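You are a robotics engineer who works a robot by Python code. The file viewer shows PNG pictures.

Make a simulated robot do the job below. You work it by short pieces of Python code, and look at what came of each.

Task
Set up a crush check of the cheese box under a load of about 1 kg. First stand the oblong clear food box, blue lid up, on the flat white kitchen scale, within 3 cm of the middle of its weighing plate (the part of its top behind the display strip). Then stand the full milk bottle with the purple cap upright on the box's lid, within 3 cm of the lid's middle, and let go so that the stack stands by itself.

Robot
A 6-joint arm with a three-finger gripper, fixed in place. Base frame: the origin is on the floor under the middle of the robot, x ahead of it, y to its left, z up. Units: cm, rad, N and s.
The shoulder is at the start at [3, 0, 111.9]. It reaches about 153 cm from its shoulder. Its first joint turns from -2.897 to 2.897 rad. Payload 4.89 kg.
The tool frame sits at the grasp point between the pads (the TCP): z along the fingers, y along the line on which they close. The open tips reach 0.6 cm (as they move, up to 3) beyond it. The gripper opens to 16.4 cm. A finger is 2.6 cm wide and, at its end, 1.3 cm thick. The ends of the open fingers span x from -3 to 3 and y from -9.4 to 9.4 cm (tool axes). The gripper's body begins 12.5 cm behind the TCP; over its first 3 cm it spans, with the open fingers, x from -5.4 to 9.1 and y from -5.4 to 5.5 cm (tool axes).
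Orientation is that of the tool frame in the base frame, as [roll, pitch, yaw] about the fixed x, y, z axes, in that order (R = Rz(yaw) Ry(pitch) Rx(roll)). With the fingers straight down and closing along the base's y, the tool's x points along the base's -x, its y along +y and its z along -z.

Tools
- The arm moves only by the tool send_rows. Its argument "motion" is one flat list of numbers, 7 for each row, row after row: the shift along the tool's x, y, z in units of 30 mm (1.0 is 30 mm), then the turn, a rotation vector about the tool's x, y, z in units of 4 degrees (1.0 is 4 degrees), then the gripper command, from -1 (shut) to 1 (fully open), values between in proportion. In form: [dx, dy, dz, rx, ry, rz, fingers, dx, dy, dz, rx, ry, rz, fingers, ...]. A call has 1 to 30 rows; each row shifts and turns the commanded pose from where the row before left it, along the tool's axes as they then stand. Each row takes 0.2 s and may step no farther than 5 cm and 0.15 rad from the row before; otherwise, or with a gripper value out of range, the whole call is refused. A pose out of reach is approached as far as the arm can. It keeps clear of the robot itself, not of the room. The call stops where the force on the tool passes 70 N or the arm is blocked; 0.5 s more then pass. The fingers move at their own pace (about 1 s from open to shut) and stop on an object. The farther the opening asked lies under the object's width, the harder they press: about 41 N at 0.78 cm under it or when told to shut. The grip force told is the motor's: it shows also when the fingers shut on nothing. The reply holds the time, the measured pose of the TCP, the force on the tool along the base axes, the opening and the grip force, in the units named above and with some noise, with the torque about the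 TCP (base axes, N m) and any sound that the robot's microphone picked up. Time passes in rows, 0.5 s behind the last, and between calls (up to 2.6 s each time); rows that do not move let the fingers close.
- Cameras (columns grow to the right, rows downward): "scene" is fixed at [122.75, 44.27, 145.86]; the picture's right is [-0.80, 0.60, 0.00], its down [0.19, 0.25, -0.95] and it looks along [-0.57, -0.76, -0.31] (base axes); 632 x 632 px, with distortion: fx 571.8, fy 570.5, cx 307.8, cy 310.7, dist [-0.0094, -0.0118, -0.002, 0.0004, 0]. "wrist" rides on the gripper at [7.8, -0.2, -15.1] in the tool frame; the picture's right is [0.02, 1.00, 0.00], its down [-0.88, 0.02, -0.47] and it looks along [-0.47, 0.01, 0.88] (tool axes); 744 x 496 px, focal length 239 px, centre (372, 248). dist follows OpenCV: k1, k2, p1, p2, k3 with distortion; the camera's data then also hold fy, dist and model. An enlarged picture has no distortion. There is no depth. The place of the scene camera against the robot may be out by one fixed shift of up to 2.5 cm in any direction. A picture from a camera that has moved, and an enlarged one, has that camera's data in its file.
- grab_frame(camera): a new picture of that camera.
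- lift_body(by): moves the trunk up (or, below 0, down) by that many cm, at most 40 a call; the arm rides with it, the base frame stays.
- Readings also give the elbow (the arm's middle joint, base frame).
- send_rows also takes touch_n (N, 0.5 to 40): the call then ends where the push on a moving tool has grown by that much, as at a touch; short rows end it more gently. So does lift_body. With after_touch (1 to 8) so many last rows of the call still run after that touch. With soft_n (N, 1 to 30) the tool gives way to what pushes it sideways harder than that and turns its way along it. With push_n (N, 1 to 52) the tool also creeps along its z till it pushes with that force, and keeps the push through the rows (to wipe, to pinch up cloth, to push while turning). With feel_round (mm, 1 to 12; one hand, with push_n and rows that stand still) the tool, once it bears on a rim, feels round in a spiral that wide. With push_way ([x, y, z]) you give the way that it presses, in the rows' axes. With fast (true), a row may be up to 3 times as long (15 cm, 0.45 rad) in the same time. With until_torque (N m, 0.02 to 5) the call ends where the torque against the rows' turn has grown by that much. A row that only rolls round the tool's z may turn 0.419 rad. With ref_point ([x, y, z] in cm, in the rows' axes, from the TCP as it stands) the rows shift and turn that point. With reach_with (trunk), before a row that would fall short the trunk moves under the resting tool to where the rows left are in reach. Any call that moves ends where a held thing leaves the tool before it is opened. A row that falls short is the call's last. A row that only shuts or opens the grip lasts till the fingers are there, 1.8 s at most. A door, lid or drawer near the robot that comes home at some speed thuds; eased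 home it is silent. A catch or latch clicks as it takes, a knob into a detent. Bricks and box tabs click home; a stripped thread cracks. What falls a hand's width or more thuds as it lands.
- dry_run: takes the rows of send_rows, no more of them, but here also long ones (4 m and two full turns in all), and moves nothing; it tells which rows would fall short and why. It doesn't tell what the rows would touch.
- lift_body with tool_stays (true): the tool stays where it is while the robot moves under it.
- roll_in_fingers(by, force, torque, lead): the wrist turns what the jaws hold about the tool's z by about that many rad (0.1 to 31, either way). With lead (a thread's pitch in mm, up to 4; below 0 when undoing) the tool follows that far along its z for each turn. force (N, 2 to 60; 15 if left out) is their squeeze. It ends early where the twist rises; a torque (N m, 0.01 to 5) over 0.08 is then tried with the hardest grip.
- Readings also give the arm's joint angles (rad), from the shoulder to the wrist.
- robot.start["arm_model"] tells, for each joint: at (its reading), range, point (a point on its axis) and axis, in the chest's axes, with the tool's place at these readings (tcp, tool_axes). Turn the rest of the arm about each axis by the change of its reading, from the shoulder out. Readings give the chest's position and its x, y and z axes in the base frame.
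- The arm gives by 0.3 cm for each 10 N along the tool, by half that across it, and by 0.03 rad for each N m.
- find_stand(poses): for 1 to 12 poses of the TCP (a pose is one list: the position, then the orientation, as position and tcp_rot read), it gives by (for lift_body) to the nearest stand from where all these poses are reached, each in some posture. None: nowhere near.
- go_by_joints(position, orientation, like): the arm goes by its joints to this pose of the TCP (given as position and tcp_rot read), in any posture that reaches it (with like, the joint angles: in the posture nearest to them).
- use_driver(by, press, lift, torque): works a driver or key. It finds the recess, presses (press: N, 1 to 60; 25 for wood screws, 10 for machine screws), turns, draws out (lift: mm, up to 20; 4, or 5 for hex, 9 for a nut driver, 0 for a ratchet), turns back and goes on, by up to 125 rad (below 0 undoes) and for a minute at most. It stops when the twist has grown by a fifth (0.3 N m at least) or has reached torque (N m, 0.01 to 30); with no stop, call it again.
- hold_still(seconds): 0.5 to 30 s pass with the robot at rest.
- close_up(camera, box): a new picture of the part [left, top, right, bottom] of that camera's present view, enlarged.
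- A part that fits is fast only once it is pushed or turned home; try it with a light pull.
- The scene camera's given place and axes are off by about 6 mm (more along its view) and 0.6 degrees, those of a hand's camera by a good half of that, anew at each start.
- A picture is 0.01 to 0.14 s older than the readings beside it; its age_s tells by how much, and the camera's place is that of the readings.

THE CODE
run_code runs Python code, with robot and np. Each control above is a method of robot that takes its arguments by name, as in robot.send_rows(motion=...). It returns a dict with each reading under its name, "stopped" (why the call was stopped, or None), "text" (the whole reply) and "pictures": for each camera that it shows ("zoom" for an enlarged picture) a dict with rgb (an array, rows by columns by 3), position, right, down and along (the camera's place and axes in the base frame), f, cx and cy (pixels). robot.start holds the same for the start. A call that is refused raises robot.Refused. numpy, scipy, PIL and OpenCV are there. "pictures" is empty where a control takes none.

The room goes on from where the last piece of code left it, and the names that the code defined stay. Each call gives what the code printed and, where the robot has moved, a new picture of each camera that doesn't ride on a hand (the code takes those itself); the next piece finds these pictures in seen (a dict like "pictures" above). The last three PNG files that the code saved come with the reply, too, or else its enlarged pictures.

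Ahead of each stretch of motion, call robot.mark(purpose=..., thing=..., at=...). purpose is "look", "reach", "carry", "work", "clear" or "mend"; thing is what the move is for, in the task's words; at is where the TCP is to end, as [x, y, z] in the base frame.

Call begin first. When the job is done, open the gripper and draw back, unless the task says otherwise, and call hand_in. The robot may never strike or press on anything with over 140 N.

Request:
begin()

```text
The code runs in /workdir/runs/start0.
t: 0.0
position: [60.71, 10.45, 132.5]
tcp_rot: [-3.141, 0.001, -3.141]
ft_force: [-0.3, -0.8, -0.3]
torque: [0.0, 0.04, -0.01]
width: 16.37
gripper_force: 0.2
joint angles: [-0.178, -0.091, 0.0, 1.733, 0.0, 1.571, 0.178]
elbow: [-2.32, -1.01, 171.06]
trunk travel left (down, up): [-16.6, 22.4]
chest position: [0.03, 0.01, 111.83]
chest axes: [[1.0, -0.0002, 0.0], [0.0002, 1.0, 0.0], [0.0, 0.0, 1.0]]
at 0 s; pictures: scene
```

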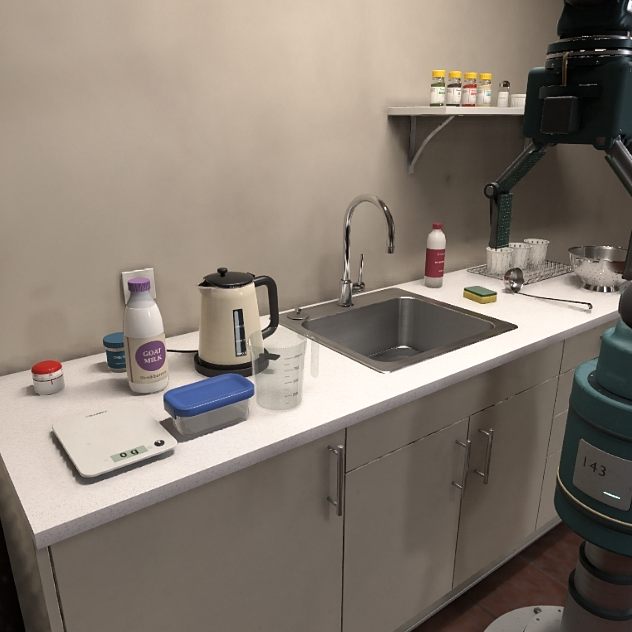

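```python
import numpy as np
from PIL import Image
print(robot.start.keys())
print({k:v for k,v in robot.start.items() if k not in('pictures',)})
p=robot.start['pictures']['scene']
print({k:v for k,v in p.items() if k!='rgb'})
z1=robot.close_up(camera='scene',box=[20,260,320,500])
print({k:v for k,v in z1['pictures']['zoom'].items() if k!='rgb'}, z1['pictures']['zoom']['rgb'].shape)
Image.fromarray(z1['pictures']['zoom']['rgb']).save('z1.png')
w=robot.grab_frame(camera='wrist')
print({k:v for k,v in w['pictures']['wrist'].items() if k!='rgb'})
Image.fromarray(w['pictures']['wrist']['rgb']).save('w0.png')
```

```text
dict_keys(['stopped', 'text', 't', 'position', 'tcp_rot', 'ft_force', 'torque', 'width', 'gripper_force', 'joint angles', 'elbow', 'trunk travel left (down, up)', 'chest position', 'chest axes', 'pictures', 'arm_model'])
{'stopped': None, 'text': 't: 0.0\nposition: [60.71, 10.45, 132.5]\ntcp_rot: [-3.141, 0.001, -3.141]\nft_force: [-0.3, -0.8, -0.3]\ntorque: [0.0, 0.04, -0.01]\nwidth: 16.37\ngripper_force: 0.2\njoint angles: [-0.178, -0.091, 0.0, 1.733, 0.0, 1.571, 0.178]\nelbow: [-2.32, -1.01, 171.06]\ntrunk travel left (down, up): [-16.6, 22.4]\nchest position: [0.03, 0.01, 111.83]\nchest axes: [[1.0, -0.0002, 0.0], [0.0002, 1.0, 0.0], [0.0, 0.0, 1.0]]', 't': 0.0, 'position': [60.71, 10.45, 132.5], 'tcp_rot': [-3.141, 0.001, -3.141], 'ft_force': [-0.3, -0.8, -0.3], 'torque': [0.0, 0.04, -0.01], 'width': 16.37, 'gripper_force': 0.2, 'joint angles': [-0.178, -0.091, 0.0, 1.733, 0.0, 1.571, 0.178], 'elbow': [-2.32, -1.01, 171.06], 'trunk travel left (down, up)': [-16.6, 22.4], 'chest position': [0.03, 0.01, 111.83], 'chest axes': [[1.0, -0.0002, 0.0], [0.0002, 1.0, 0.0], [0.0, 0.0, 1.0]], 'arm_model': {'at': [-0.17802, -0.09093, 0.0, 1.73259, 0.0, 1.5708, 0.17837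], 'range': [[-2.86234, 2.86234], [-0.90757, 1.46608], [0.0, 0.0], [0.48869, 2.9147], [-2.86234, 2.86234], [-2.00713, 2.00713], [-3.00197, 3.00197]], 'point': [[3.0, 0.0, -17.8], [3.0, 0.0, 0.0], [1.41, -0.29, 17.71], [-2.3, -0.95, 59.04], [50.86, 8.61, 50.22], [60.7, 10.39, 50.22], [60.7, 10.39, 43.72]], 'axis': [[0.0, 0.0, -1.0], [0.0, 0.0, 0.0], [0.0, 0.0, 0.0], [0.0, 0.0, 0.0], [0.9842, 0.1772, 0.0], [-0.1772, 0.9842, -0.0001], [0.0001, -0.0001, -1.0]], 'slides': [False, False, False, False, False, False, False], 'tcp': [60.7, 10.38, 20.52], 'tool_axes': [[-1.0, 0.0002, -0.0001], [0.0002, 1.0, -0.0001], [0.0001, -0.0001, -1.0]]}}
{'position': array([122.75,  44.27, 145.86]), 'right': array([-0.8021,  0.5972,  0.    ]), 'down': array([ 0.1857,  0.2494, -0.9504]), 'along': array([-0.5676, -0.7623, -0.3109]), 'f': 571.8, 'cx': 307.8, 'cy': 310.7, 'fy': 570.5, 'dist': array([-0.0094, -0.0118, -0.002 ,  0.0004,  0.    ]), 'model': 'radial', 'age_s': 0.089}
{'position': array([122.75,  44.27, 145.86]), 'right': array([-0.8021,  0.5972,  0.    ]), 'down': array([ 0.1857,  0.2494, -0.9504]), 'along': array([-0.5676, -0.7623, -0.3109]), 'f': 1196.1, 'cx': 606.4, 'cy': 168.8, 'age_s': 0.089} (632, 632, 3)
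{'position': array([ 52.88,  10.15, 147.66]), 'right': array([-0.0211,  0.9998,  0.0012]), 'down': array([0.881 , 0.018 , 0.4729]), 'along': array([ 0.4728,  0.011 , -0.8812]), 'f': 239.4, 'cx': 372.0, 'cy': 248.0, 'age_s': 0.043}
at 0 s; pictures: z1.png, w0.png
```

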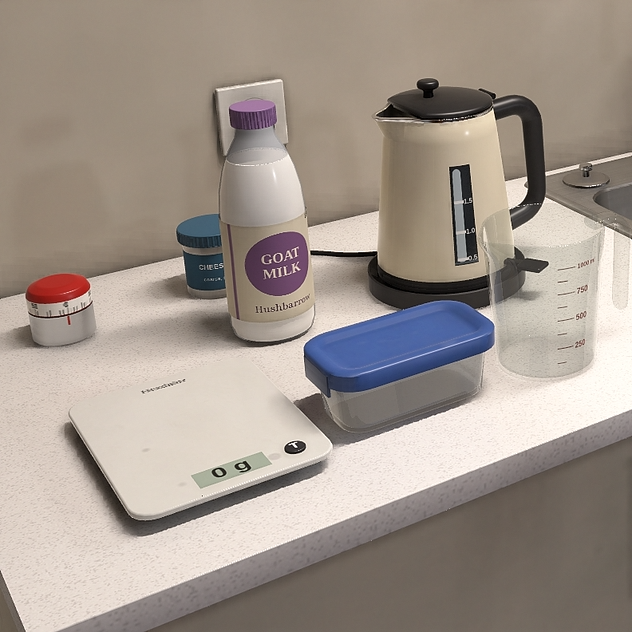

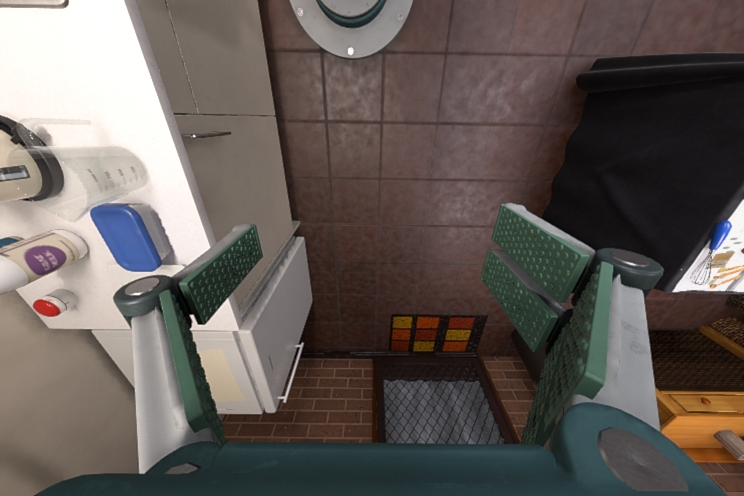

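```python
S0=robot.start['pictures']['scene']; W0=w['pictures']['wrist']; Z1=z1['pictures']['zoom']
def zoom(cam,box,name):
    z=robot.close_up(camera=cam,box=box)['pictures']['zoom']
    Image.fromarray(z['rgb']).save(name); print(name,z['rgb'].shape,{k:v for k,v in z.items() if k!='rgb'}); return z
Z2=zoom('scene',[150,345,270,465],'z2.png')
Z3=zoom('scene',[40,370,185,515],'z3.png')
Z4=zoom('wrist',[0,160,240,340],'z4.png')
```

```text
z2.png (632, 632, 3) {'position': array([122.75,  44.27, 145.86]), 'right': array([-0.8021,  0.5972,  0.    ]), 'down': array([ 0.1857,  0.2494, -0.9504]), 'along': array([-0.5676, -0.7623, -0.3109]), 'f': 2990.7, 'cx': 828.9, 'cy': -180.2, 'age_s': 0.089}
z3.png (632, 632, 3) {'position': array([122.75,  44.27, 145.86]), 'right': array([-0.8021,  0.5972,  0.    ]), 'down': array([ 0.1857,  0.2494, -0.9504]), 'along': array([-0.5676, -0.7623, -0.3109]), 'f': 2457.9, 'cx': 1159.8, 'cy': -256.0, 'age_s': 0.089}
z4.png (496, 744, 3) {'position': array([ 52.88,  10.15, 147.66]), 'right': array([-0.0211,  0.9998,  0.0012]), 'down': array([0.881 , 0.018 , 0.4729]), 'along': array([ 0.4728,  0.011 , -0.8812]), 'f': 659.6, 'cx': 1025.1, 'cy': 242.5, 'age_s': 0.043}
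at 0 s; pictures: z2.png, z3.png, z4.png
```

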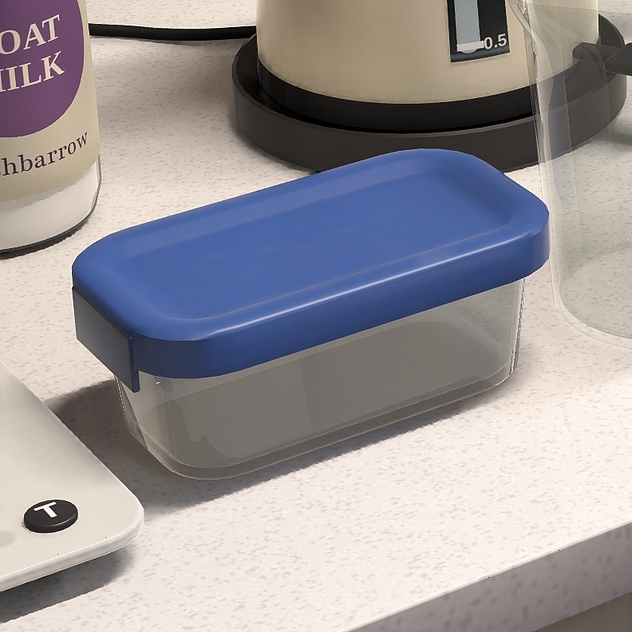

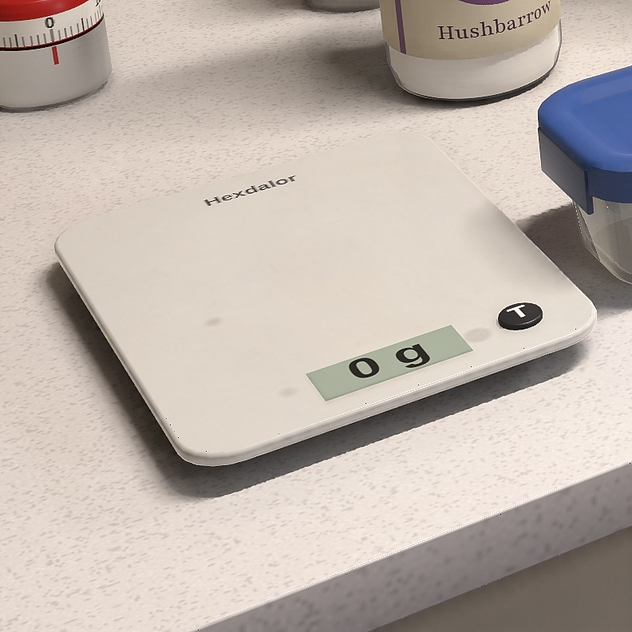

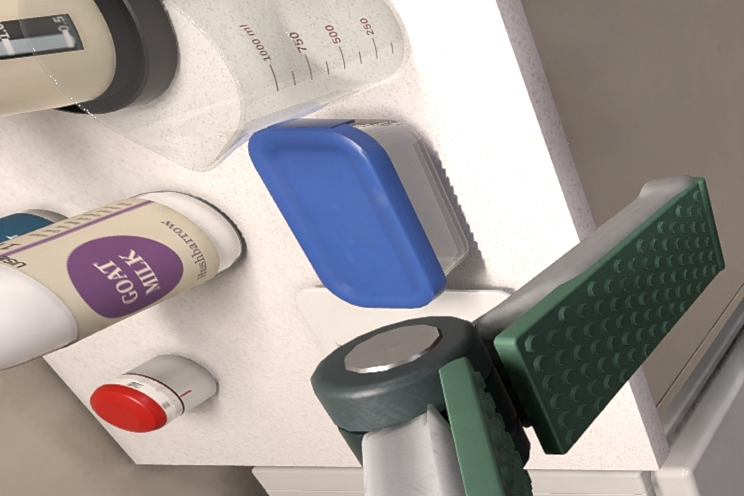

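```python
import cv2
def ray(P,u,v):
    if 'dist' in P:
        K=np.array([[P['f'],0,P['cx']],[0,P['fy'],P['cy']],[0,0,1]])
        x,y=cv2.undistortPoints(np.array([[[u,v]]],float),K,np.array(P['dist']))[0,0]
    else: x,y=(u-P['cx'])/P['f'],(v-P['cy'])/P['f']
    d=P['along']+x*P['right']+y*P['down']; return np.array(P['position'],float),d/np.linalg.norm(d)
def tri(*obs):
    A=np.zeros((3,3));b=np.zeros(3);rs=[ray(*o) for o in obs]
    for o,d in rs:
        M=np.eye(3)-np.outer(d,d);A+=M;b+=M@o
    X=np.linalg.solve(A,b)
    return X.round(2),[round(float(np.linalg.norm(np.cross(X-o,d))),2) for o,d in rs]
def onz(P,u,v,z):
    o,d=ray(P,u,v); return (o+d*(z-o[2])/d[2]).round(2)
def proj(P,X):
    q=np.array(X,float)-P['position']; z=q@P['along']
    return np.array([P['cx']+P['f']*(q@P['right'])/z,P['cy']+P.get('fy',P['f'])*(q@P['down'])/z])
print('timer',tri((Z1,57,286),(Z4,126,408)))
print('lid',tri((Z2,310,243),(Z4,338,217)))
print('corner',tri((S0,36,535),(Z4,658,470)))
print('1000',tri((Z1,567,268),(Z4,276,78)))
print('250',tri((Z1,564,348),(Z4,373,55)))
print('G',tri((Z1,264,260),(Z4,104,298)))
print('timer mark',tri((Z1,69,325),(Z4,190,390)))
```

```text
timer (array([100.75, -79.1 ,  96.82]), [0.2, 0.2])
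lid (array([ 78.56, -47.35,  97.06]), [0.3, 0.3])
corner (array([114.14, -31.59,  91.38]), [0.42, 0.42])
1000 (array([ 65.04, -39.58, 103.23]), [0.28, 0.28])
250 (array([ 65.25, -40.1 ,  95.07]), [0.43, 0.43])
G (array([ 84.26, -65.24, 100.8 ]), [0.81, 0.81])
timer mark (array([100.81, -75.92,  93.82]), [0.33, 0.33])
at 0 s; pictures: none, as the robot has not moved
```

```python
H=91.0
print('counter edge',onz(S0,36,535,H),onz(S0,345,417,H),onz(S0,600,318,H))
print('wrist edge',onz(W0,216,243,H),onz(W0,130,20,H), onz(Z4,658,470,H))
print('scale', [onz(Z3,*p,H+1.8) for p in [(45,237),(410,125),(608,322),(195,470)]])
print('display',[onz(Z3,*p,H+1.8) for p in [(305,373),(452,325),(472,350),(325,401),(520,315)]])
print('lid',[onz(Z2,*p,97.2) for p in [(58,257),(450,135),(568,222),(160,362)]])
print('lid w',[onz(Z4,*p,97.2) for p in [(238,128),(354,128),(440,305),(335,305)]])
print('box bottom',[onz(Z2,*p,H) for p in [(185,482),(520,378)]])
print('bottle bottom front',onz(Z1,275,345,H),onz(Z1,231,325,H),onz(Z1,315,320,H))
print('bottle w',onz(Z4,246,240,H))
print('jug',onz(Z1,545,378,H),onz(Z1,497,355,H),onz(Z1,595,350,H))
print('kettle',onz(Z1,447,310,H),onz(Z1,368,280,H),onz(Z1,525,275,H))
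print('cheese',onz(Z1,207,298,H))
Z5=zoom('scene',[80,270,210,400],'z5.png')
Z6=zoom('scene',[220,300,340,420],'z6.png')
Z7=zoom('scene',[432,0,632,320],'z7.png')
```

```text
counter edge [114.01 -31.42  91.  ] [ 57.   -31.78  91.  ] [-42.73 -32.52  91.  ]
wrist edge [ 82.62 -30.56  91.  ] [ 38.22 -33.08  91.  ] [115.03 -32.36  91.  ]
scale [array([105.13, -59.74,  92.8 ]), array([ 88.69, -60.62,  92.8 ]), array([ 88.61, -38.91,  92.8 ]), array([105.  , -38.51,  92.8 ])]
display [array([ 99.66, -42.5 ,  92.8 ]), array([ 93.75, -42.45,  92.8 ]), array([ 93.81, -40.19,  92.8 ]), array([ 99.69, -40.11,  92.8 ]), array([ 91.25, -41.54,  92.8 ])]
lid [array([ 86.65, -50.9 ,  97.2 ]), array([ 69.91, -51.81,  97.2 ]), array([ 70.33, -42.34,  97.2 ]), array([ 87.05, -41.39,  97.2 ])]
lid w [array([ 70.93, -51.84,  97.2 ]), array([ 70.74, -42.66,  97.2 ]), array([ 87.53, -42.52,  97.2 ]), array([ 87.72, -52.1 ,  97.2 ])]
box bottom [array([ 85.52, -43.67,  91.  ]), array([ 72.18, -43.08,  91.  ])]
bottle bottom front [ 84.06 -64.14  91.  ] [ 85.98 -71.39  91.  ] [ 78.37 -67.26  91.  ]
bottle w [ 84.55 -64.81  91.  ]
jug [ 65.96 -41.89  91.  ] [ 67.12 -48.76  91.  ] [ 58.61 -43.8   91.  ]
kettle [ 65.86 -61.07  91.  ] [ 69.1  -73.64  91.  ] [ 53.84 -64.09  91.  ]
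cheese [ 85.65 -79.73  91.  ]
z5.png (632, 632, 3) {'position': array([122.75,  44.27, 145.86]), 'right': array([-0.8021,  0.5972,  0.    ]), 'down': array([ 0.1857,  0.2494, -0.9504]), 'along': array([-0.5676, -0.7623, -0.3109]), 'f': 2764.3, 'cx': 1104.7, 'cy': 196.9, 'age_s': 0.089}
z6.png (632, 632, 3) {'position': array([122.75,  44.27, 145.86]), 'right': array([-0.8021,  0.5972,  0.    ]), 'down': array([ 0.1857,  0.2494, -0.9504]), 'along': array([-0.5676, -0.7623, -0.3109]), 'f': 2998.9, 'cx': 462.0, 'cy': 56.2, 'age_s': 0.089}
z7.png (632, 632, 3) {'position': array([122.75,  44.27, 145.86]), 'right': array([-0.8021,  0.5972,  0.    ]), 'down': array([ 0.1857,  0.2494, -0.9504]), 'along': array([-0.5676, -0.7623, -0.3109]), 'f': 1119.1, 'cx': -12.6, 'cy': 612.8, 'age_s': 0.089}
at 0 s; pictures: z5.png, z6.png, z7.png
```

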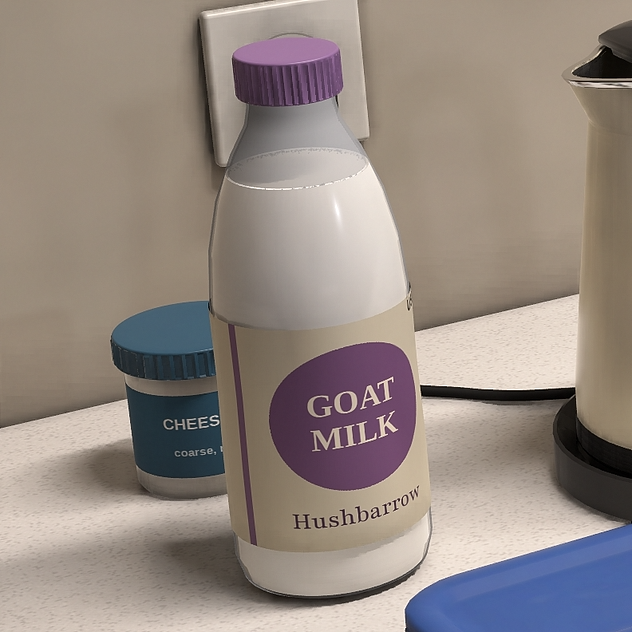

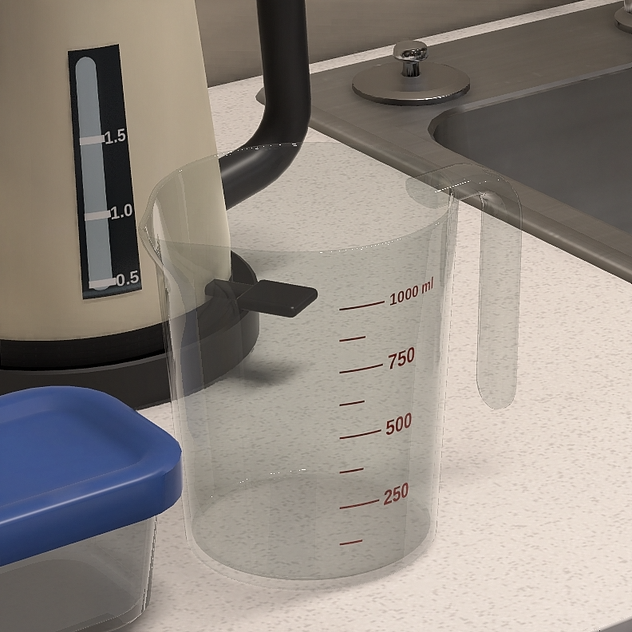

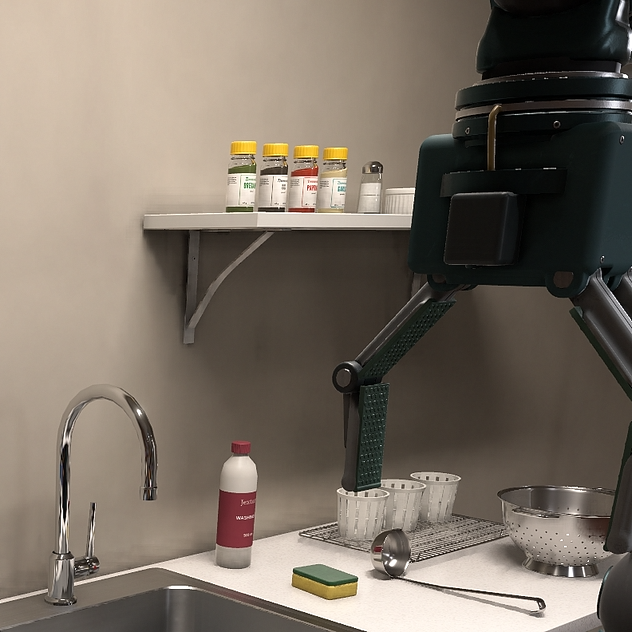

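```python
from scipy.spatial.transform import Rotation as Rot
from scipy.interpolate import CubicSpline
DOWN=[-np.pi,0,-np.pi]
RD=Rot.from_euler('xyz',DOWN).as_matrix()
last=robot.start
def G(wd): return float(np.clip(2*wd/16.4-1,-1,1))
def bez(ctrl,n=400):
    from math import comb
    c=np.array(ctrl,float);k=len(c)-1;t=np.linspace(0,1,n)[:,None]
    return sum(comb(k,i)*t**i*(1-t)**(k-i)*c[i] for i in range(k+1))
def timed(path,n,ramp=0.3):
    s=np.r_[0,np.cumsum(np.linalg.norm(np.diff(path,axis=0),axis=1))]
    t=np.linspace(0,1,1001); v=np.minimum(1,np.minimum(t,1-t)/ramp); v=0.5-0.5*np.cos(np.pi*v)
    u=np.cumsum(v);u=(u-u[0])/(u[-1]-u[0]); f=np.interp(np.arange(1,n+1)/n,t,u)
    return np.stack([np.interp(f*s[-1],s,path[:,i]) for i in range(3)],1),f
def mkrows(p0,R0,pts,fr,R1,gs):
    rv=Rot.from_matrix(R0.T@R1).as_rotvec(); rows=[];p=np.array(p0,float);R=R0
    gs=np.broadcast_to(gs,len(pts))
    for q,f,g in zip(pts,fr,gs):
        Rn=R0@Rot.from_rotvec(rv*f).as_matrix()
        rows.append([*(R.T@(q-p)/3),*(np.degrees(Rot.from_matrix(R.T@Rn).as_rotvec())/4),g]);p=q;R=Rn
    return np.array(rows)
def pose(r=None):
    r=r or last
    return np.array(r['position'],float),Rot.from_euler('xyz',r['tcp_rot']).as_matrix()
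def send(rows,**k):
    global last
    last=robot.send_rows(motion=[float(x) for x in np.array(rows).ravel()],**k); print(last['stopped'],'\n',last['text']); return last
def wrist(name):
    P=robot.grab_frame(camera='wrist')['pictures']['wrist']; Image.fromarray(P['rgb']).save(name); return P
o,d=ray(Z5,287,52)
for y in(-68,-68.5,-69): print(o+d*(y-o[1])/d[1])
print(robot.find_stand(poses=[[78.7,-47,112,*DOWN],[78.7,-47,96,*DOWN],[96.8,-52,98,*DOWN],[82.5,-68.5,115,*DOWN],[82.5,-68.5,128,*DOWN],[96.8,-52,135,*DOWN]])['text'])
p0,R0=pose()
pts,fr=timed(bez([p0,[72,-25,131],[78.7,-47,124],[78.7,-47,110]]),22)
rows=mkrows(p0,R0,pts,fr,RD,1+(G(13.5)-1)*fr)
print(np.linalg.norm(rows[:,:3],axis=1).max()*3)
print(robot.dry_run(motion=rows.ravel().tolist())['text'])
```

```text
[ 82.64689134 -68.         115.07141476]
[ 82.46829016 -68.5        114.93429627]
[ 82.28968898 -69.         114.79717778]
by: 20.0
4.475864620763517
every row is in reach
at 0 s; pictures: scene
```

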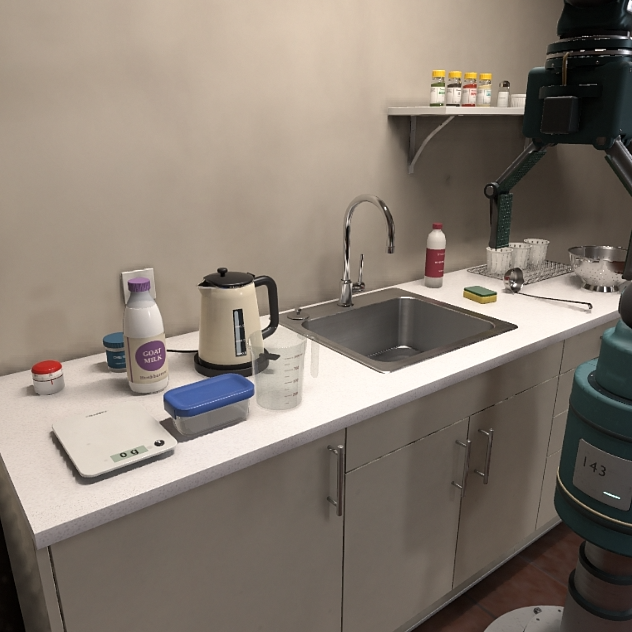

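```python
for q in [[78.7,-47,96],[96.8,-52,98],[82.5,-68.5,115],[82.5,-68.5,122],[82.5,-68.5,128],[88,-62,127],[96.8,-52,123],[96.8,-52,126],[96.8,-52,129],[96.8,-52,132],[96.8,-52,135],[88,-45,135]]:
    print(q,robot.find_stand(poses=[[*q,*DOWN]])['text'])
```

```text
[78.7, -47, 96] by: 0.0
[96.8, -52, 98] by: 0.0
[82.5, -68.5, 115] by: 20.0
[82.5, -68.5, 122] by: 20.0
[82.5, -68.5, 128] by: 20.0
[88, -62, 127] by: 20.0
[96.8, -52, 123] by: 20.0
[96.8, -52, 126] by: 20.0
[96.8, -52, 129] by: 20.0
[96.8, -52, 132] by: 20.0
[96.8, -52, 135] by: 20.0
[88, -45, 135] by: 20.0
at 0 s; pictures: scene
```

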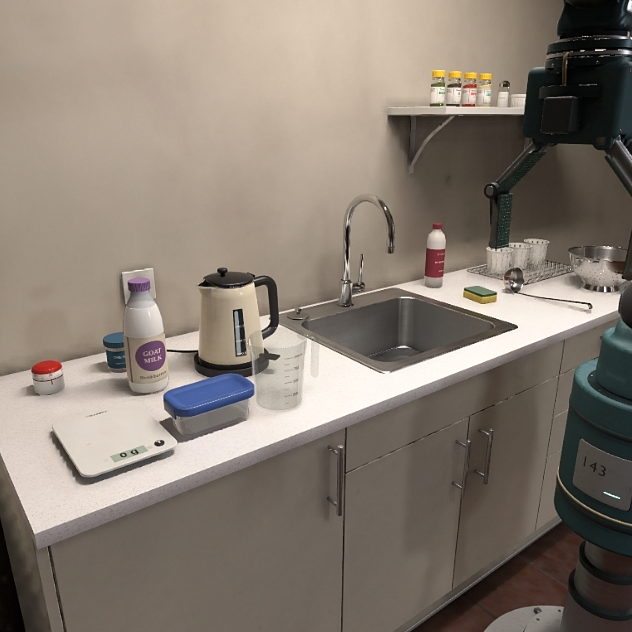

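```python
def dry(wps,R1=RD):
    p0,R0=pose(); rows=mkrows(p0,R0,np.array(wps,float),np.ones(len(wps)),R1,1.0)
    print(robot.dry_run(motion=rows.ravel().tolist())['text'])
dry([[78.7,-47,110],[78.7,-47,96],[78.7,-47,103],[96.8,-52,103],[96.8,-52,98],[96.8,-52,122],[82.5,-68.5,122],[82.5,-68.5,115],[82.5,-68.5,128],[96.8,-52,128],[96.8,-52,123],[96.8,-52,133]])
dry([[82.5,-68.5,115]])
dry([[96.8,-52,135]])
```

```text
every row is in reach
every row is in reach
every row is in reach
at 0 s; pictures: scene
```

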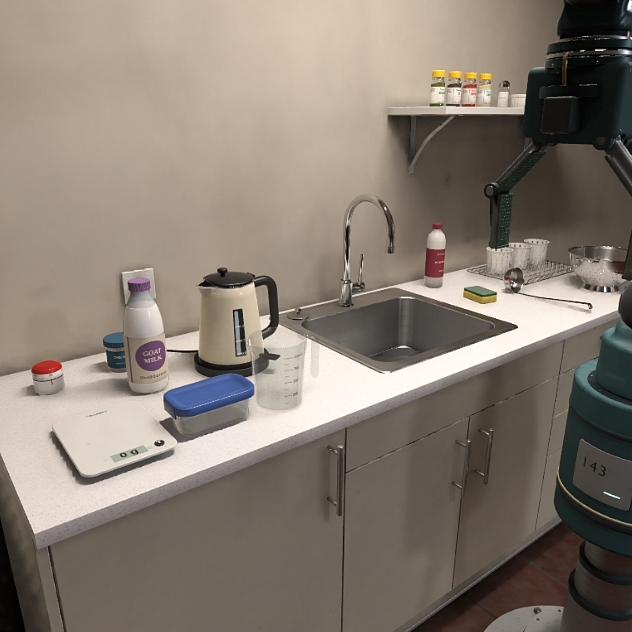

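```python
robot.mark(purpose='reach',thing='oblong clear food box with the blue lid',at=[78.7,-47,96])
p0,R0=pose()
pts,fr=timed(bez([p0,[72,-25,131],[78.7,-47,124],[78.7,-47,109]]),22)
send(mkrows(p0,R0,pts,fr,RD,1+(G(13.5)-1)*fr))
W1=wrist('w1.png'); print({k:v for k,v in W1.items() if k!='rgb'})
```

```text
None 
 t: 4.8
position: [78.58, -47.08, 108.89]
tcp_rot: [3.138, 0.0, -3.141]
ft_force: [-0.2, -0.7, -0.4]
torque: [0.01, 0.01, 0.01]
width: 13.34
gripper_force: 0.1
joint angles: [0.559, 0.534, 0.0, 2.032, 0.003, 1.573, -0.559]
elbow: [28.58, -15.95, 163.15]
joints allow a turn about the tool's z of: [3.491, -2.443]
trunk travel left (down, up): [-16.6, 22.4]
chest position: [0.04, -0.0, 111.83]
chest axes: [[1.0, 0.0, -0.0001], [0.0, 1.0, 0.0001], [0.0001, -0.0001, 1.0]]
{'position': array([ 70.77, -47.25, 124.1 ]), 'right': array([-0.0222,  0.9997,  0.0045]), 'down': array([0.8806, 0.0174, 0.4735]), 'along': array([ 0.4733,  0.0145, -0.8808]), 'f': 239.4, 'cx': 372.0, 'cy': 248.0, 'age_s': 0.045}
at 5 s; pictures: scene, w1.png
```

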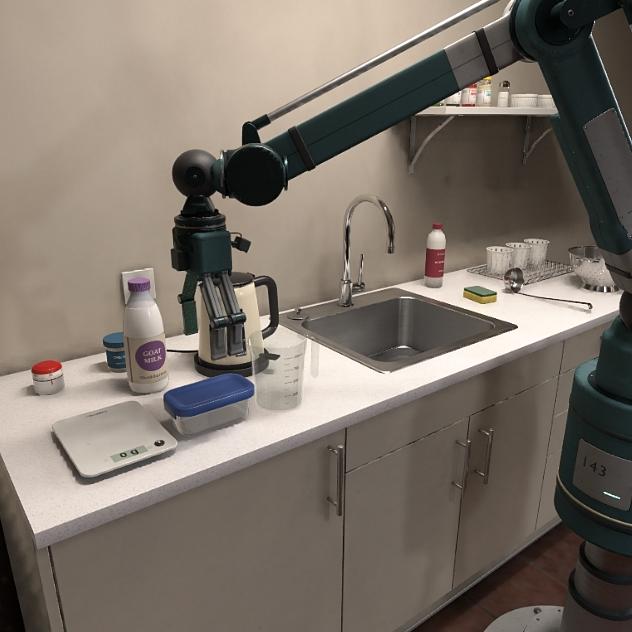

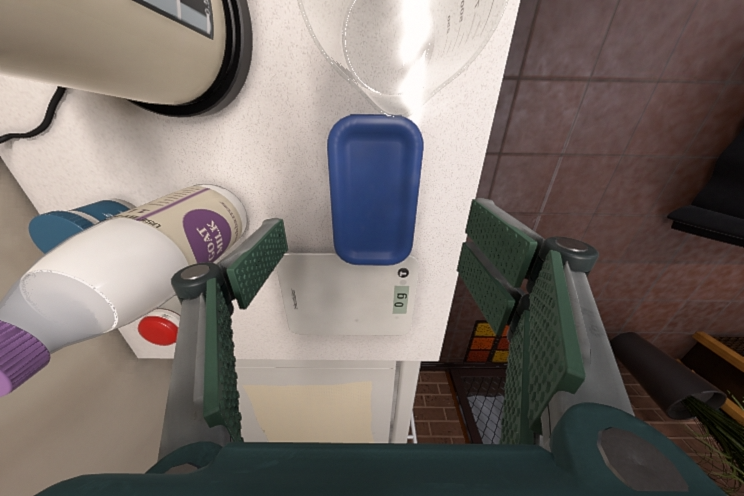

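```python
A1=zoom('wrist',[246,100,504,272],'a1.png')
A2=zoom('wrist',[265,235,445,355],'a2.png')
A3=zoom('scene',[140,200,380,440],'a3.png')
```

```text
a1.png (496, 744, 3) {'position': array([ 70.77, -47.25, 124.1 ]), 'right': array([-0.0222,  0.9997,  0.0045]), 'down': array([0.8806, 0.0174, 0.4735]), 'along': array([ 0.4733,  0.0145, -0.8808]), 'f': 690.3, 'cx': 363.3, 'cy': 426.8, 'age_s': 0.045}
a2.png (496, 744, 3) {'position': array([ 70.77, -47.25, 124.1 ]), 'right': array([-0.0222,  0.9997,  0.0045]), 'down': array([0.8806, 0.0174, 0.4735]), 'along': array([ 0.4733,  0.0145, -0.8808]), 'f': 989.4, 'cx': 442.3, 'cy': 53.7, 'age_s': 0.045}
a3.png (632, 632, 3) {'position': array([122.75,  44.27, 145.86]), 'right': array([-0.8021,  0.5972,  0.    ]), 'down': array([ 0.1857,  0.2494, -0.9504]), 'along': array([-0.5676, -0.7623, -0.3109]), 'f': 1499.5, 'cx': 441.8, 'cy': 290.8, 'age_s': 0.058}
at 5 s; pictures: a1.png, a2.png, a3.png
```

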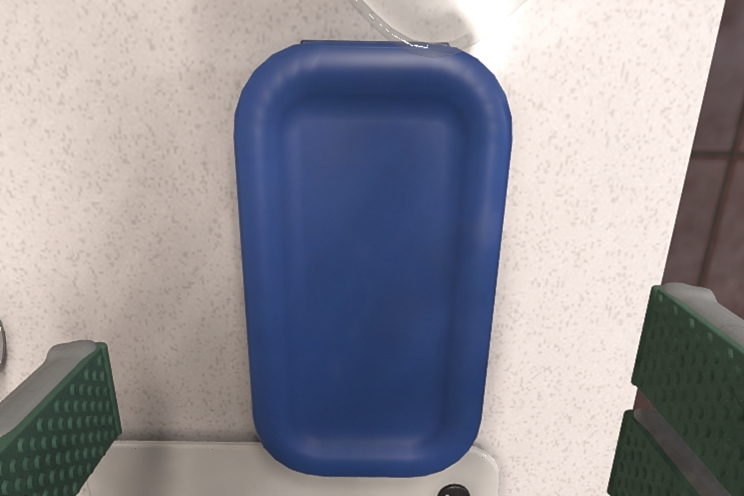

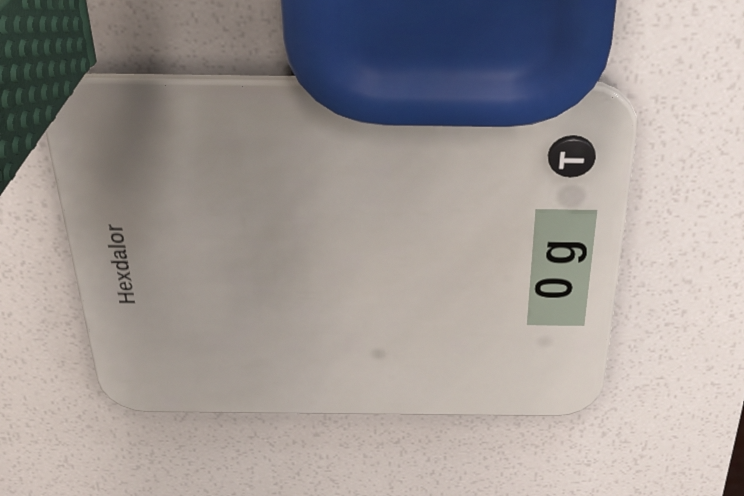

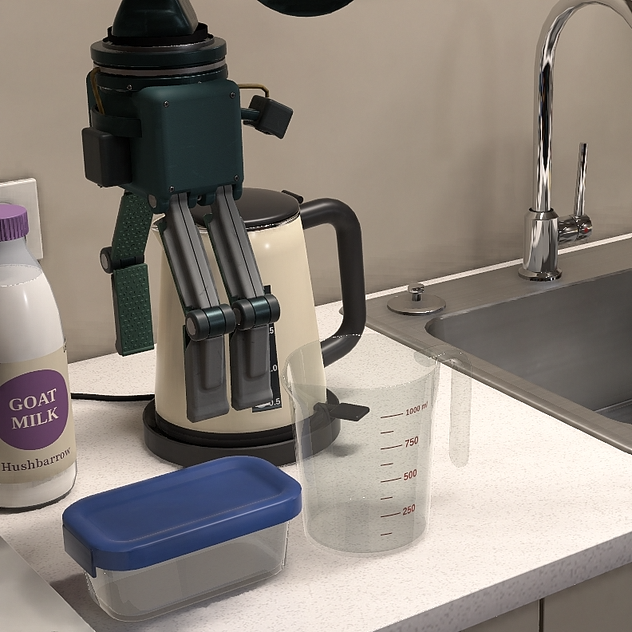

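```python
for n,a,b in [('d1',(305,373),(527,325)),('d2',(452,325),(535,209)),('d3',(472,350),(597,210)),('d4',(325,401),(585,326)),('spot',(213,322),(378,354)),('T',(520,312),(572,159)),('hex',(251,190),(121,265))]:
    print(n,tri((Z3,*a),(A2,*b)))
print('timer',tri((Z1,57,286),(W1,157,330)),tri((Z4,126,408),(W1,157,330)))
print('corner',tri((S0,36,535),(W1,439,361)),tri((Z4,658,470),(W1,439,361)))
for z in (96.5,97,97.5):
    print(z,[onz(A1,*p,z)[:2] for p in [(234,135),(252,410),(512,125),(482,420),(375,43),(365,477)]])
for z in (92.8,93.2):
    print(z,[onz(A2,*p,z)[:2] for p in [(50,150),(98,375),(636,130),(603,375),(110,78),(280,80),(150,411),(550,415),(527,325),(535,209)]])
print('spout',tri((Z6,140,228),(A1,440,52)))
print('cap', tri((Z5,287,52),(W1,-8,360)))
print('finger tip',tri((A3,118,356),(A1,121,432)),tri((A3,154,348),(A1,106,343)))
```

```text
d1 (array([ 99.89, -42.74,  92.98]), [0.37, 0.37])
d2 (array([ 93.97, -42.78,  92.89]), [0.37, 0.37])
d3 (array([ 94.02, -40.39,  92.91]), [0.31, 0.31])
d4 (array([ 99.92, -40.32,  92.97]), [0.36, 0.36])
spot (array([101.61, -48.93,  92.92]), [0.44, 0.44])
T (array([ 91.51, -41.6 ,  93.12]), [0.31, 0.31])
hex (array([ 96.89, -59.12,  92.99]), [0.45, 0.45])
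timer (array([100.64, -80.21,  96.53]), [0.36, 0.36]) (array([102.41, -82.18,  95.31]), [0.02, 0.02])
corner (array([114.32, -31.94,  91.16]), [0.55, 0.55]) (array([114.76, -32.15,  91.33]), [0.06, 0.06])
96.5 [array([ 73.45, -51.85]), array([ 84.85, -51.8 ]), array([ 72.89, -41.61]), array([ 85.15, -41.44]), array([ 70.37, -46.72]), array([ 88.29, -46.66])]
97 [array([ 73.41, -51.76]), array([ 84.59, -51.71]), array([ 72.85, -41.71]), array([ 84.89, -41.55]), array([ 70.37, -46.73]), array([ 87.97, -46.67])]
97.5 [array([ 73.36, -51.68]), array([ 84.34, -51.63]), array([ 72.81, -41.81]), array([ 84.63, -41.65]), array([ 70.38, -46.74]), array([ 87.66, -46.68])]
92.8 [array([ 92.02, -61.48]), array([103.72, -61.33]), array([ 90.69, -39.4 ]), array([103.34, -39.38]), array([ 88.83, -58.78]), array([ 88.79, -52.62]), array([105.89, -59.33]), array([105.83, -41.51]), array([100.5 , -42.88]), array([ 94.44, -42.94])]
93.2 [array([ 91.74, -61.29]), array([103.3 , -61.15]), array([ 90.44, -39.5 ]), array([102.92, -39.48]), array([ 88.6 , -58.64]), array([ 88.56, -52.55]), array([105.44, -59.18]), array([105.39, -41.59]), array([100.12, -42.93]), array([ 94.13, -43.  ])]
spout (array([ 70.7 , -45.38, 105.52]), [0.06, 0.06])
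cap (array([ 82.79, -67.67, 115.28]), [0.11, 0.11])
finger tip (array([ 80.04, -53.62, 106.91]), [0.28, 0.28]) (array([ 77.26, -53.55, 106.97]), [0.38, 0.38])
at 5 s; pictures: none, as the robot has not moved
```

```python
robot.mark(purpose='reach',thing='oblong clear food box with the blue lid',at=[79.1,-46.8,96.0])
p0,R0=pose()
pts,fr=timed(bez([p0,[79.1,-46.8,102],[79.1,-46.8,96.0]]),8,0.4)
rows=mkrows(p0,R0,pts,fr,RD,G(13.5))
rows=np.vstack([rows,[0,0,0,0,0,0,G(9.3)],[0,0,0,0,0,0,G(9.3)]])
send(rows)
W2=wrist('w2.png'); B1=zoom('scene',[130,290,310,470],'b1.png')
```

```text
None 
 t: 7.9
position: [79.19, -46.93, 96.0]
tcp_rot: [-3.139, 0.001, -3.14]
ft_force: [-0.7, -0.5, 0.1]
mean force: [-0.33, -0.16, 0.14]
torque: [0.01, 0.0, 0.02]
width: 9.62
gripper_force: 12.0
joint angles: [0.55, 0.653, 0.0, 2.227, -0.003, 1.569, -0.552]
elbow: [33.57, -18.55, 158.9]
joints allow a turn about the tool's z of: [3.491, -2.443]
trunk travel left (down, up): [-16.6, 22.4]
chest position: [0.03, 0.01, 111.83]
chest axes: [[1.0, 0.0, 0.0], [0.0, 1.0, 0.0], [0.0, 0.0, 1.0]]
b1.png (632, 632, 3) {'position': array([122.75,  44.27, 145.86]), 'right': array([-0.8021,  0.5972,  0.    ]), 'down': array([ 0.1857,  0.2494, -0.9504]), 'along': array([-0.5676, -0.7623, -0.3109]), 'f': 1995.2, 'cx': 623.5, 'cy': 72.1, 'age_s': 0.097}
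at 8 s; pictures: scene, w2.png, b1.png
```

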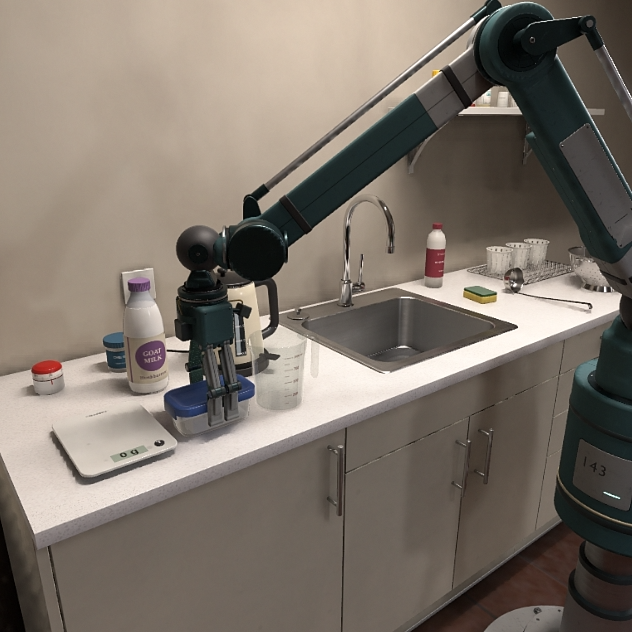

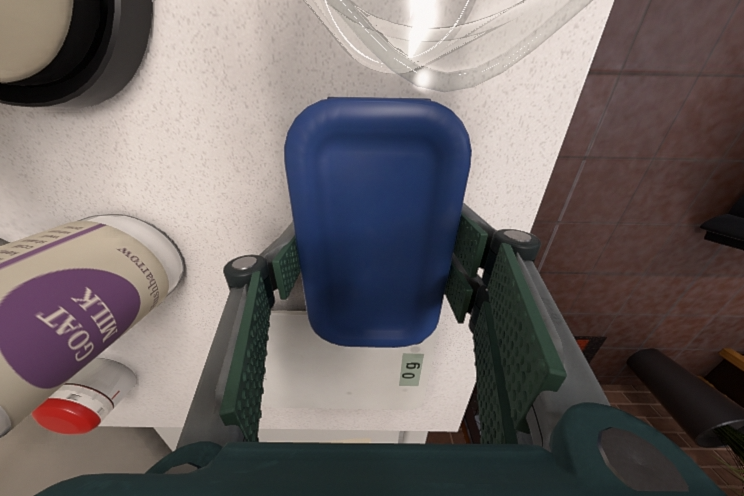

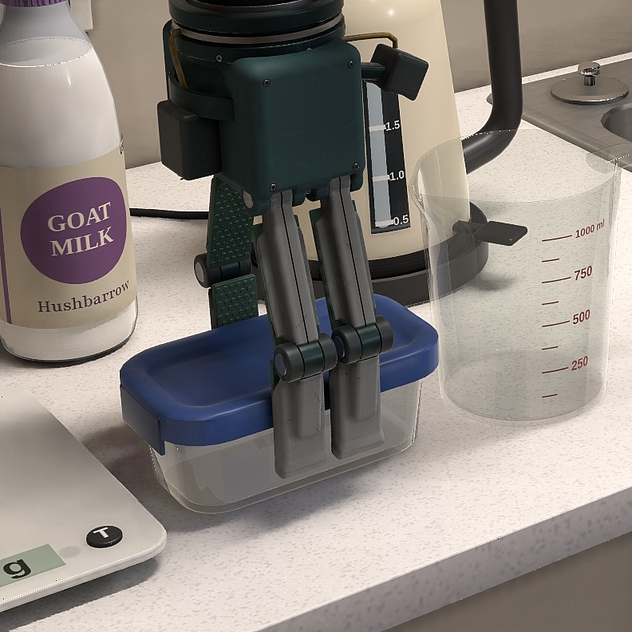

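```python
robot.mark(purpose='carry',thing='food box onto the kitchen scale',at=[97.2,-52.5,97.9])
p0,R0=pose()
pts,fr=timed(bez([p0,p0+[0.3,0,6.5],[84,-48.5,102.5],[97.2,-52.5,103.5],[97.2,-52.5,99.3]]),14,0.4)
print(pts.round(1))
rows=np.vstack([[0,0,0,0,0,0,G(8.95)],mkrows(p0,R0,pts,fr,RD,G(8.95))])
send(rows)
W3=wrist('w3.png'); B2=zoom('scene',[20,310,220,510],'b2.png')
```

```text
[[ 79.2 -46.9  96.1]
 [ 79.2 -46.9  96.6]
 [ 79.4 -47.   97.7]
 [ 80.2 -47.2  99.4]
 [ 82.1 -47.8 101. ]
 [ 84.6 -48.6 101.8]
 [ 87.2 -49.4 102.2]
 [ 89.8 -50.2 102.3]
 [ 92.5 -51.  102.1]
 [ 94.8 -51.8 101.6]
 [ 96.4 -52.3 100.7]
 [ 97.1 -52.5  99.8]
 [ 97.2 -52.5  99.4]
 [ 97.2 -52.5  99.3]]
None 
 t: 11.4
position: [97.05, -52.46, 99.22]
tcp_rot: [-3.139, 0.001, -3.14]
ft_force: [0.5, -0.2, -1.5]
torque: [0.01, -0.03, 0.0]
width: 9.62
gripper_force: 31.3
joint angles: [0.508, 0.904, 0.0, 1.936, -0.003, 1.569, -0.51]
elbow: [43.65, -22.91, 148.34]
joints allow a turn about the tool's z of: [3.491, -2.443]
trunk travel left (down, up): [-16.6, 22.4]
chest position: [0.03, -0.0, 111.83]
chest axes: [[1.0, 0.0, 0.0], [0.0, 1.0, 0.0001], [0.0, -0.0001, 1.0]]
b2.png (632, 632, 3) {'position': array([122.75,  44.27, 145.86]), 'right': array([-0.8021,  0.5972,  0.    ]), 'down': array([ 0.1857,  0.2494, -0.9504]), 'along': array([-0.5676, -0.7623, -0.3109]), 'f': 1786.0, 'cx': 905.9, 'cy': 2.0, 'age_s': 0.077}
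at 11 s; pictures: scene, w3.png, b2.png
```

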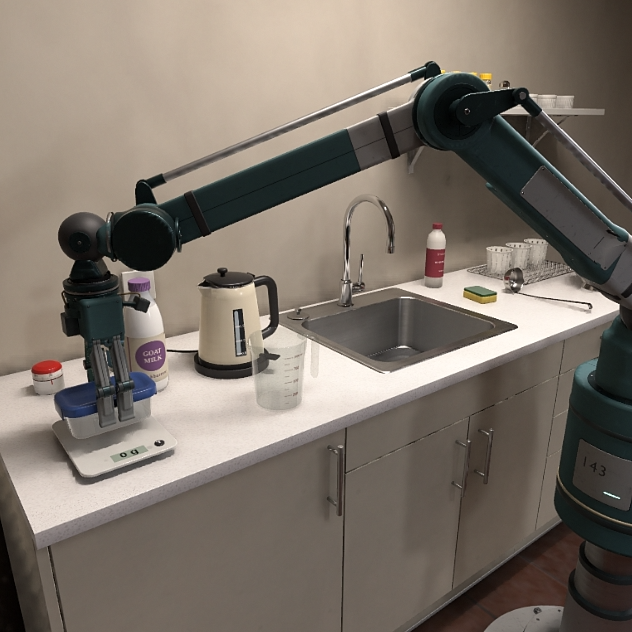

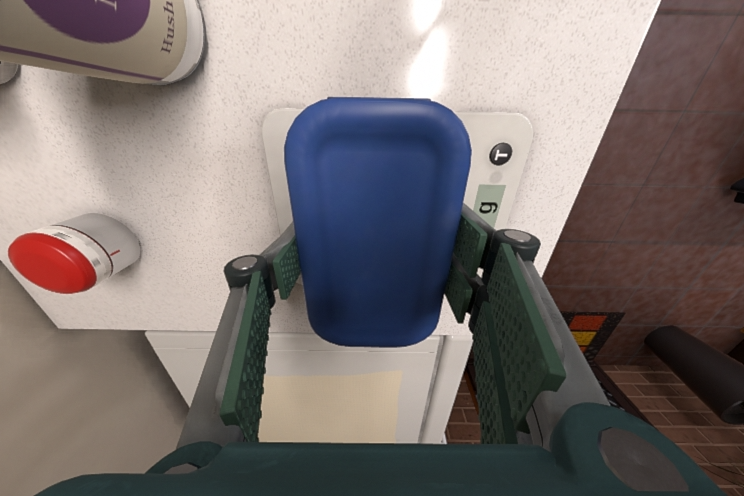

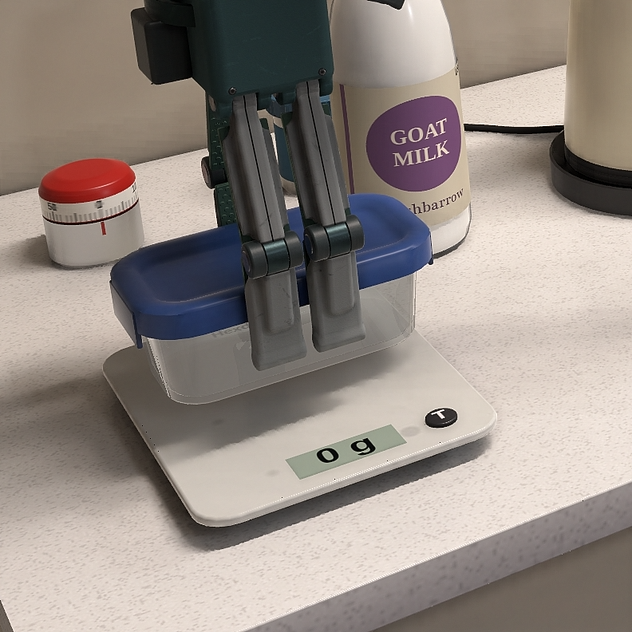

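```python
print('T',tri((W3,501,154),(A2,572,159)),tri((W3,501,154),(Z3,520,312)))
print([onz(W3,*p,92.8) for p in [(262,135),(533,135),(290,108),(500,112),(479,184)]])
print([onz(W3,*p,99.22+1.3) for p in [(284,150),(471,150),(378,98),(375,347),(308,320),(439,320)]])
send([[0,0,0.3/3,0,0,0,G(8.95)]]*8,touch_n=2.5)
B2=zoom('scene',[20,310,220,510],'b2.png')
```

```text
T (array([ 91.64, -41.84,  93.32]), [0.06, 0.06]) (array([ 91.44, -41.62,  92.91]), [0.22, 0.22])
[array([ 90.66, -61.62,  92.8 ]), array([ 90.16, -39.43,  92.8 ]), array([ 88.69, -59.05,  92.8 ]), array([ 88.59, -42.57,  92.8 ]), array([ 94.22, -42.91,  92.8 ])]
[array([ 90.91, -57.34, 100.52]), array([ 90.68, -47.2 , 100.52]), array([ 88.4 , -52.32, 100.52]), array([106.36, -51.96, 100.52]), array([103.39, -57.33, 100.52]), array([103.13, -47.01, 100.52])]
stopped in row 7: the force on the tool changed by as much as was asked; the commanded pose now lies on the row's line, as far along as the tool got 
 t: 13.3
position: [97.21, -52.48, 97.8]
tcp_rot: [-3.139, 0.001, -3.14]
ft_force: [0.0, 0.0, -0.5]
torque: [-0.01, 0.03, 0.01]
width: 9.62
gripper_force: 31.4
joint angles: [0.508, 0.916, 0.0, 1.955, -0.003, 1.569, -0.51]
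elbow: [43.86, -23.0, 147.99]
joints allow a turn about the tool's z of: [3.491, -2.443]
trunk travel left (down, up): [-16.6, 22.4]
chest position: [0.03, 0.01, 111.83]
chest axes: [[1.0, 0.0, 0.0], [0.0, 1.0, 0.0], [0.0, 0.0, 1.0]]
stopped in row 7: the force on the tool changed by as much as was asked; the commanded pose now lies on the row's line, as far along as the tool got
b2.png (632, 632, 3) {'position': array([122.75,  44.27, 145.86]), 'right': array([-0.8021,  0.5972,  0.    ]), 'down': array([ 0.1857,  0.2494, -0.9504]), 'along': array([-0.5676, -0.7623, -0.3109]), 'f': 1786.0, 'cx': 905.9, 'cy': 2.0, 'age_s': 0.071}
at 13 s; pictures: scene, b2.png
```

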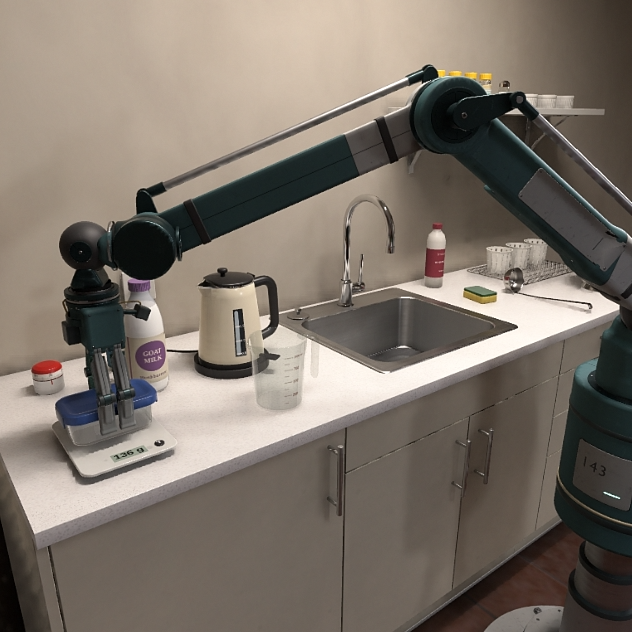

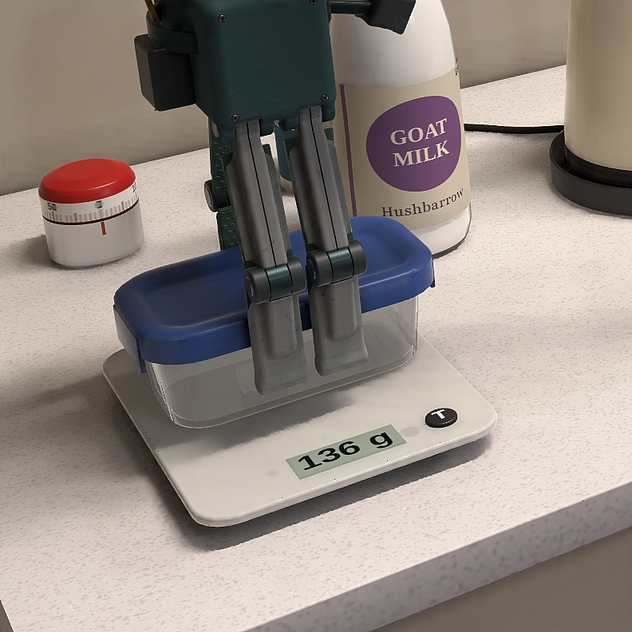

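```python
p0,R0=pose()
pts,fr=timed(bez([p0,[97.2,-52.5,116],[97.2,-52.5,127],[84,-66.6,128],[82.8,-67.8,121.5]]),17,0.35)
print(pts.round(1))
wd=np.interp(fr,[0,0.3,0.9,1],[12,12,9,9])
rows=mkrows(p0,R0,pts,fr,RD,[G(x) for x in wd])
print(robot.dry_run(motion=rows.ravel().tolist())['text'])
robot.mark(purpose='clear',thing='food box on the scale',at=p0.tolist())
send([[0,0,0,0,0,0,G(12)]])
robot.mark(purpose='reach',thing='milk bottle with the purple cap',at=[82.8,-67.8,115.5])
send(rows)
W4=wrist('w4.png'); C1=zoom('wrist',[282,190,462,310],'c1.png'); C2=zoom('scene',[30,220,290,480],'c2.png')
```

```text
[[ 97.2 -52.5  97.9]
 [ 97.2 -52.5  98.5]
 [ 97.2 -52.5 100. ]
 [ 97.2 -52.5 102.5]
 [ 97.1 -52.6 105.8]
 [ 96.9 -52.8 109.6]
 [ 96.5 -53.3 113.4]
 [ 95.7 -54.1 117.1]
 [ 94.3 -55.6 120.5]
 [ 92.3 -57.7 123.1]
 [ 89.9 -60.3 124.6]
 [ 87.3 -63.1 125.1]
 [ 85.1 -65.4 124.5]
 [ 83.6 -67.  123.3]
 [ 83.  -67.6 122.1]
 [ 82.8 -67.8 121.6]
 [ 82.8 -67.8 121.5]]
every row is in reach
None 
 t: 14.3
position: [97.21, -52.48, 97.8]
tcp_rot: [-3.139, 0.001, -3.14]
ft_force: [0.2, -0.1, 0.8]
mean force: [-0.26, -0.09, -0.39]
torque: [-0.01, 0.01, 0.0]
width: 12.06
gripper_force: 0.0
joint angles: [0.508, 0.916, 0.0, 1.955, -0.003, 1.569, -0.51]
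elbow: [43.86, -23.0, 147.99]
joints allow a turn about the tool's z of: [3.491, -2.443]
trunk travel left (down, up): [-16.6, 22.4]
chest position: [0.03, 0.01, 111.83]
chest axes: [[1.0, 0.0, 0.0], [0.0, 1.0, 0.0], [0.0, 0.0, 1.0]]
None 
 t: 18.1
position: [82.73, -67.85, 121.56]
tcp_rot: [3.141, 0.0, 3.138]
ft_force: [-0.3, -0.1, 0.1]
torque: [-0.02, -0.02, 0.02]
width: 9.02
gripper_force: 0.0
joint angles: [0.705, 0.744, 0.0, 1.651, 0.002, 1.573, -0.702]
elbow: [33.54, -26.11, 155.4]
joints allow a turn about the tool's z of: [3.665, -2.269]
trunk travel left (down, up): [-16.6, 22.4]
chest position: [0.03, -0.0, 111.83]
chest axes: [[1.0, -0.0001, 0.0], [0.0001, 1.0, 0.0], [0.0, 0.0, 1.0]]
c1.png (496, 744, 3) {'position': array([ 75.  , -67.89, 136.75]), 'right': array([-0.0181,  0.9998,  0.0032]), 'down': array([0.8814, 0.0145, 0.4723]), 'along': array([ 0.4722,  0.0114, -0.8815]), 'f': 989.4, 'cx': 372.0, 'cy': 239.7, 'age_s': 0.04}
c2.png (632, 632, 3) {'position': array([122.75,  44.27, 145.86]), 'right': array([-0.8021,  0.5972,  0.    ]), 'down': array([ 0.1857,  0.2494, -0.9504]), 'along': array([-0.5676, -0.7623, -0.3109]), 'f': 1379.5, 'cx': 674.5, 'cy': 219.2, 'age_s': 0.086}
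at 18 s; pictures: scene, w4.png, c1.png, c2.png
```

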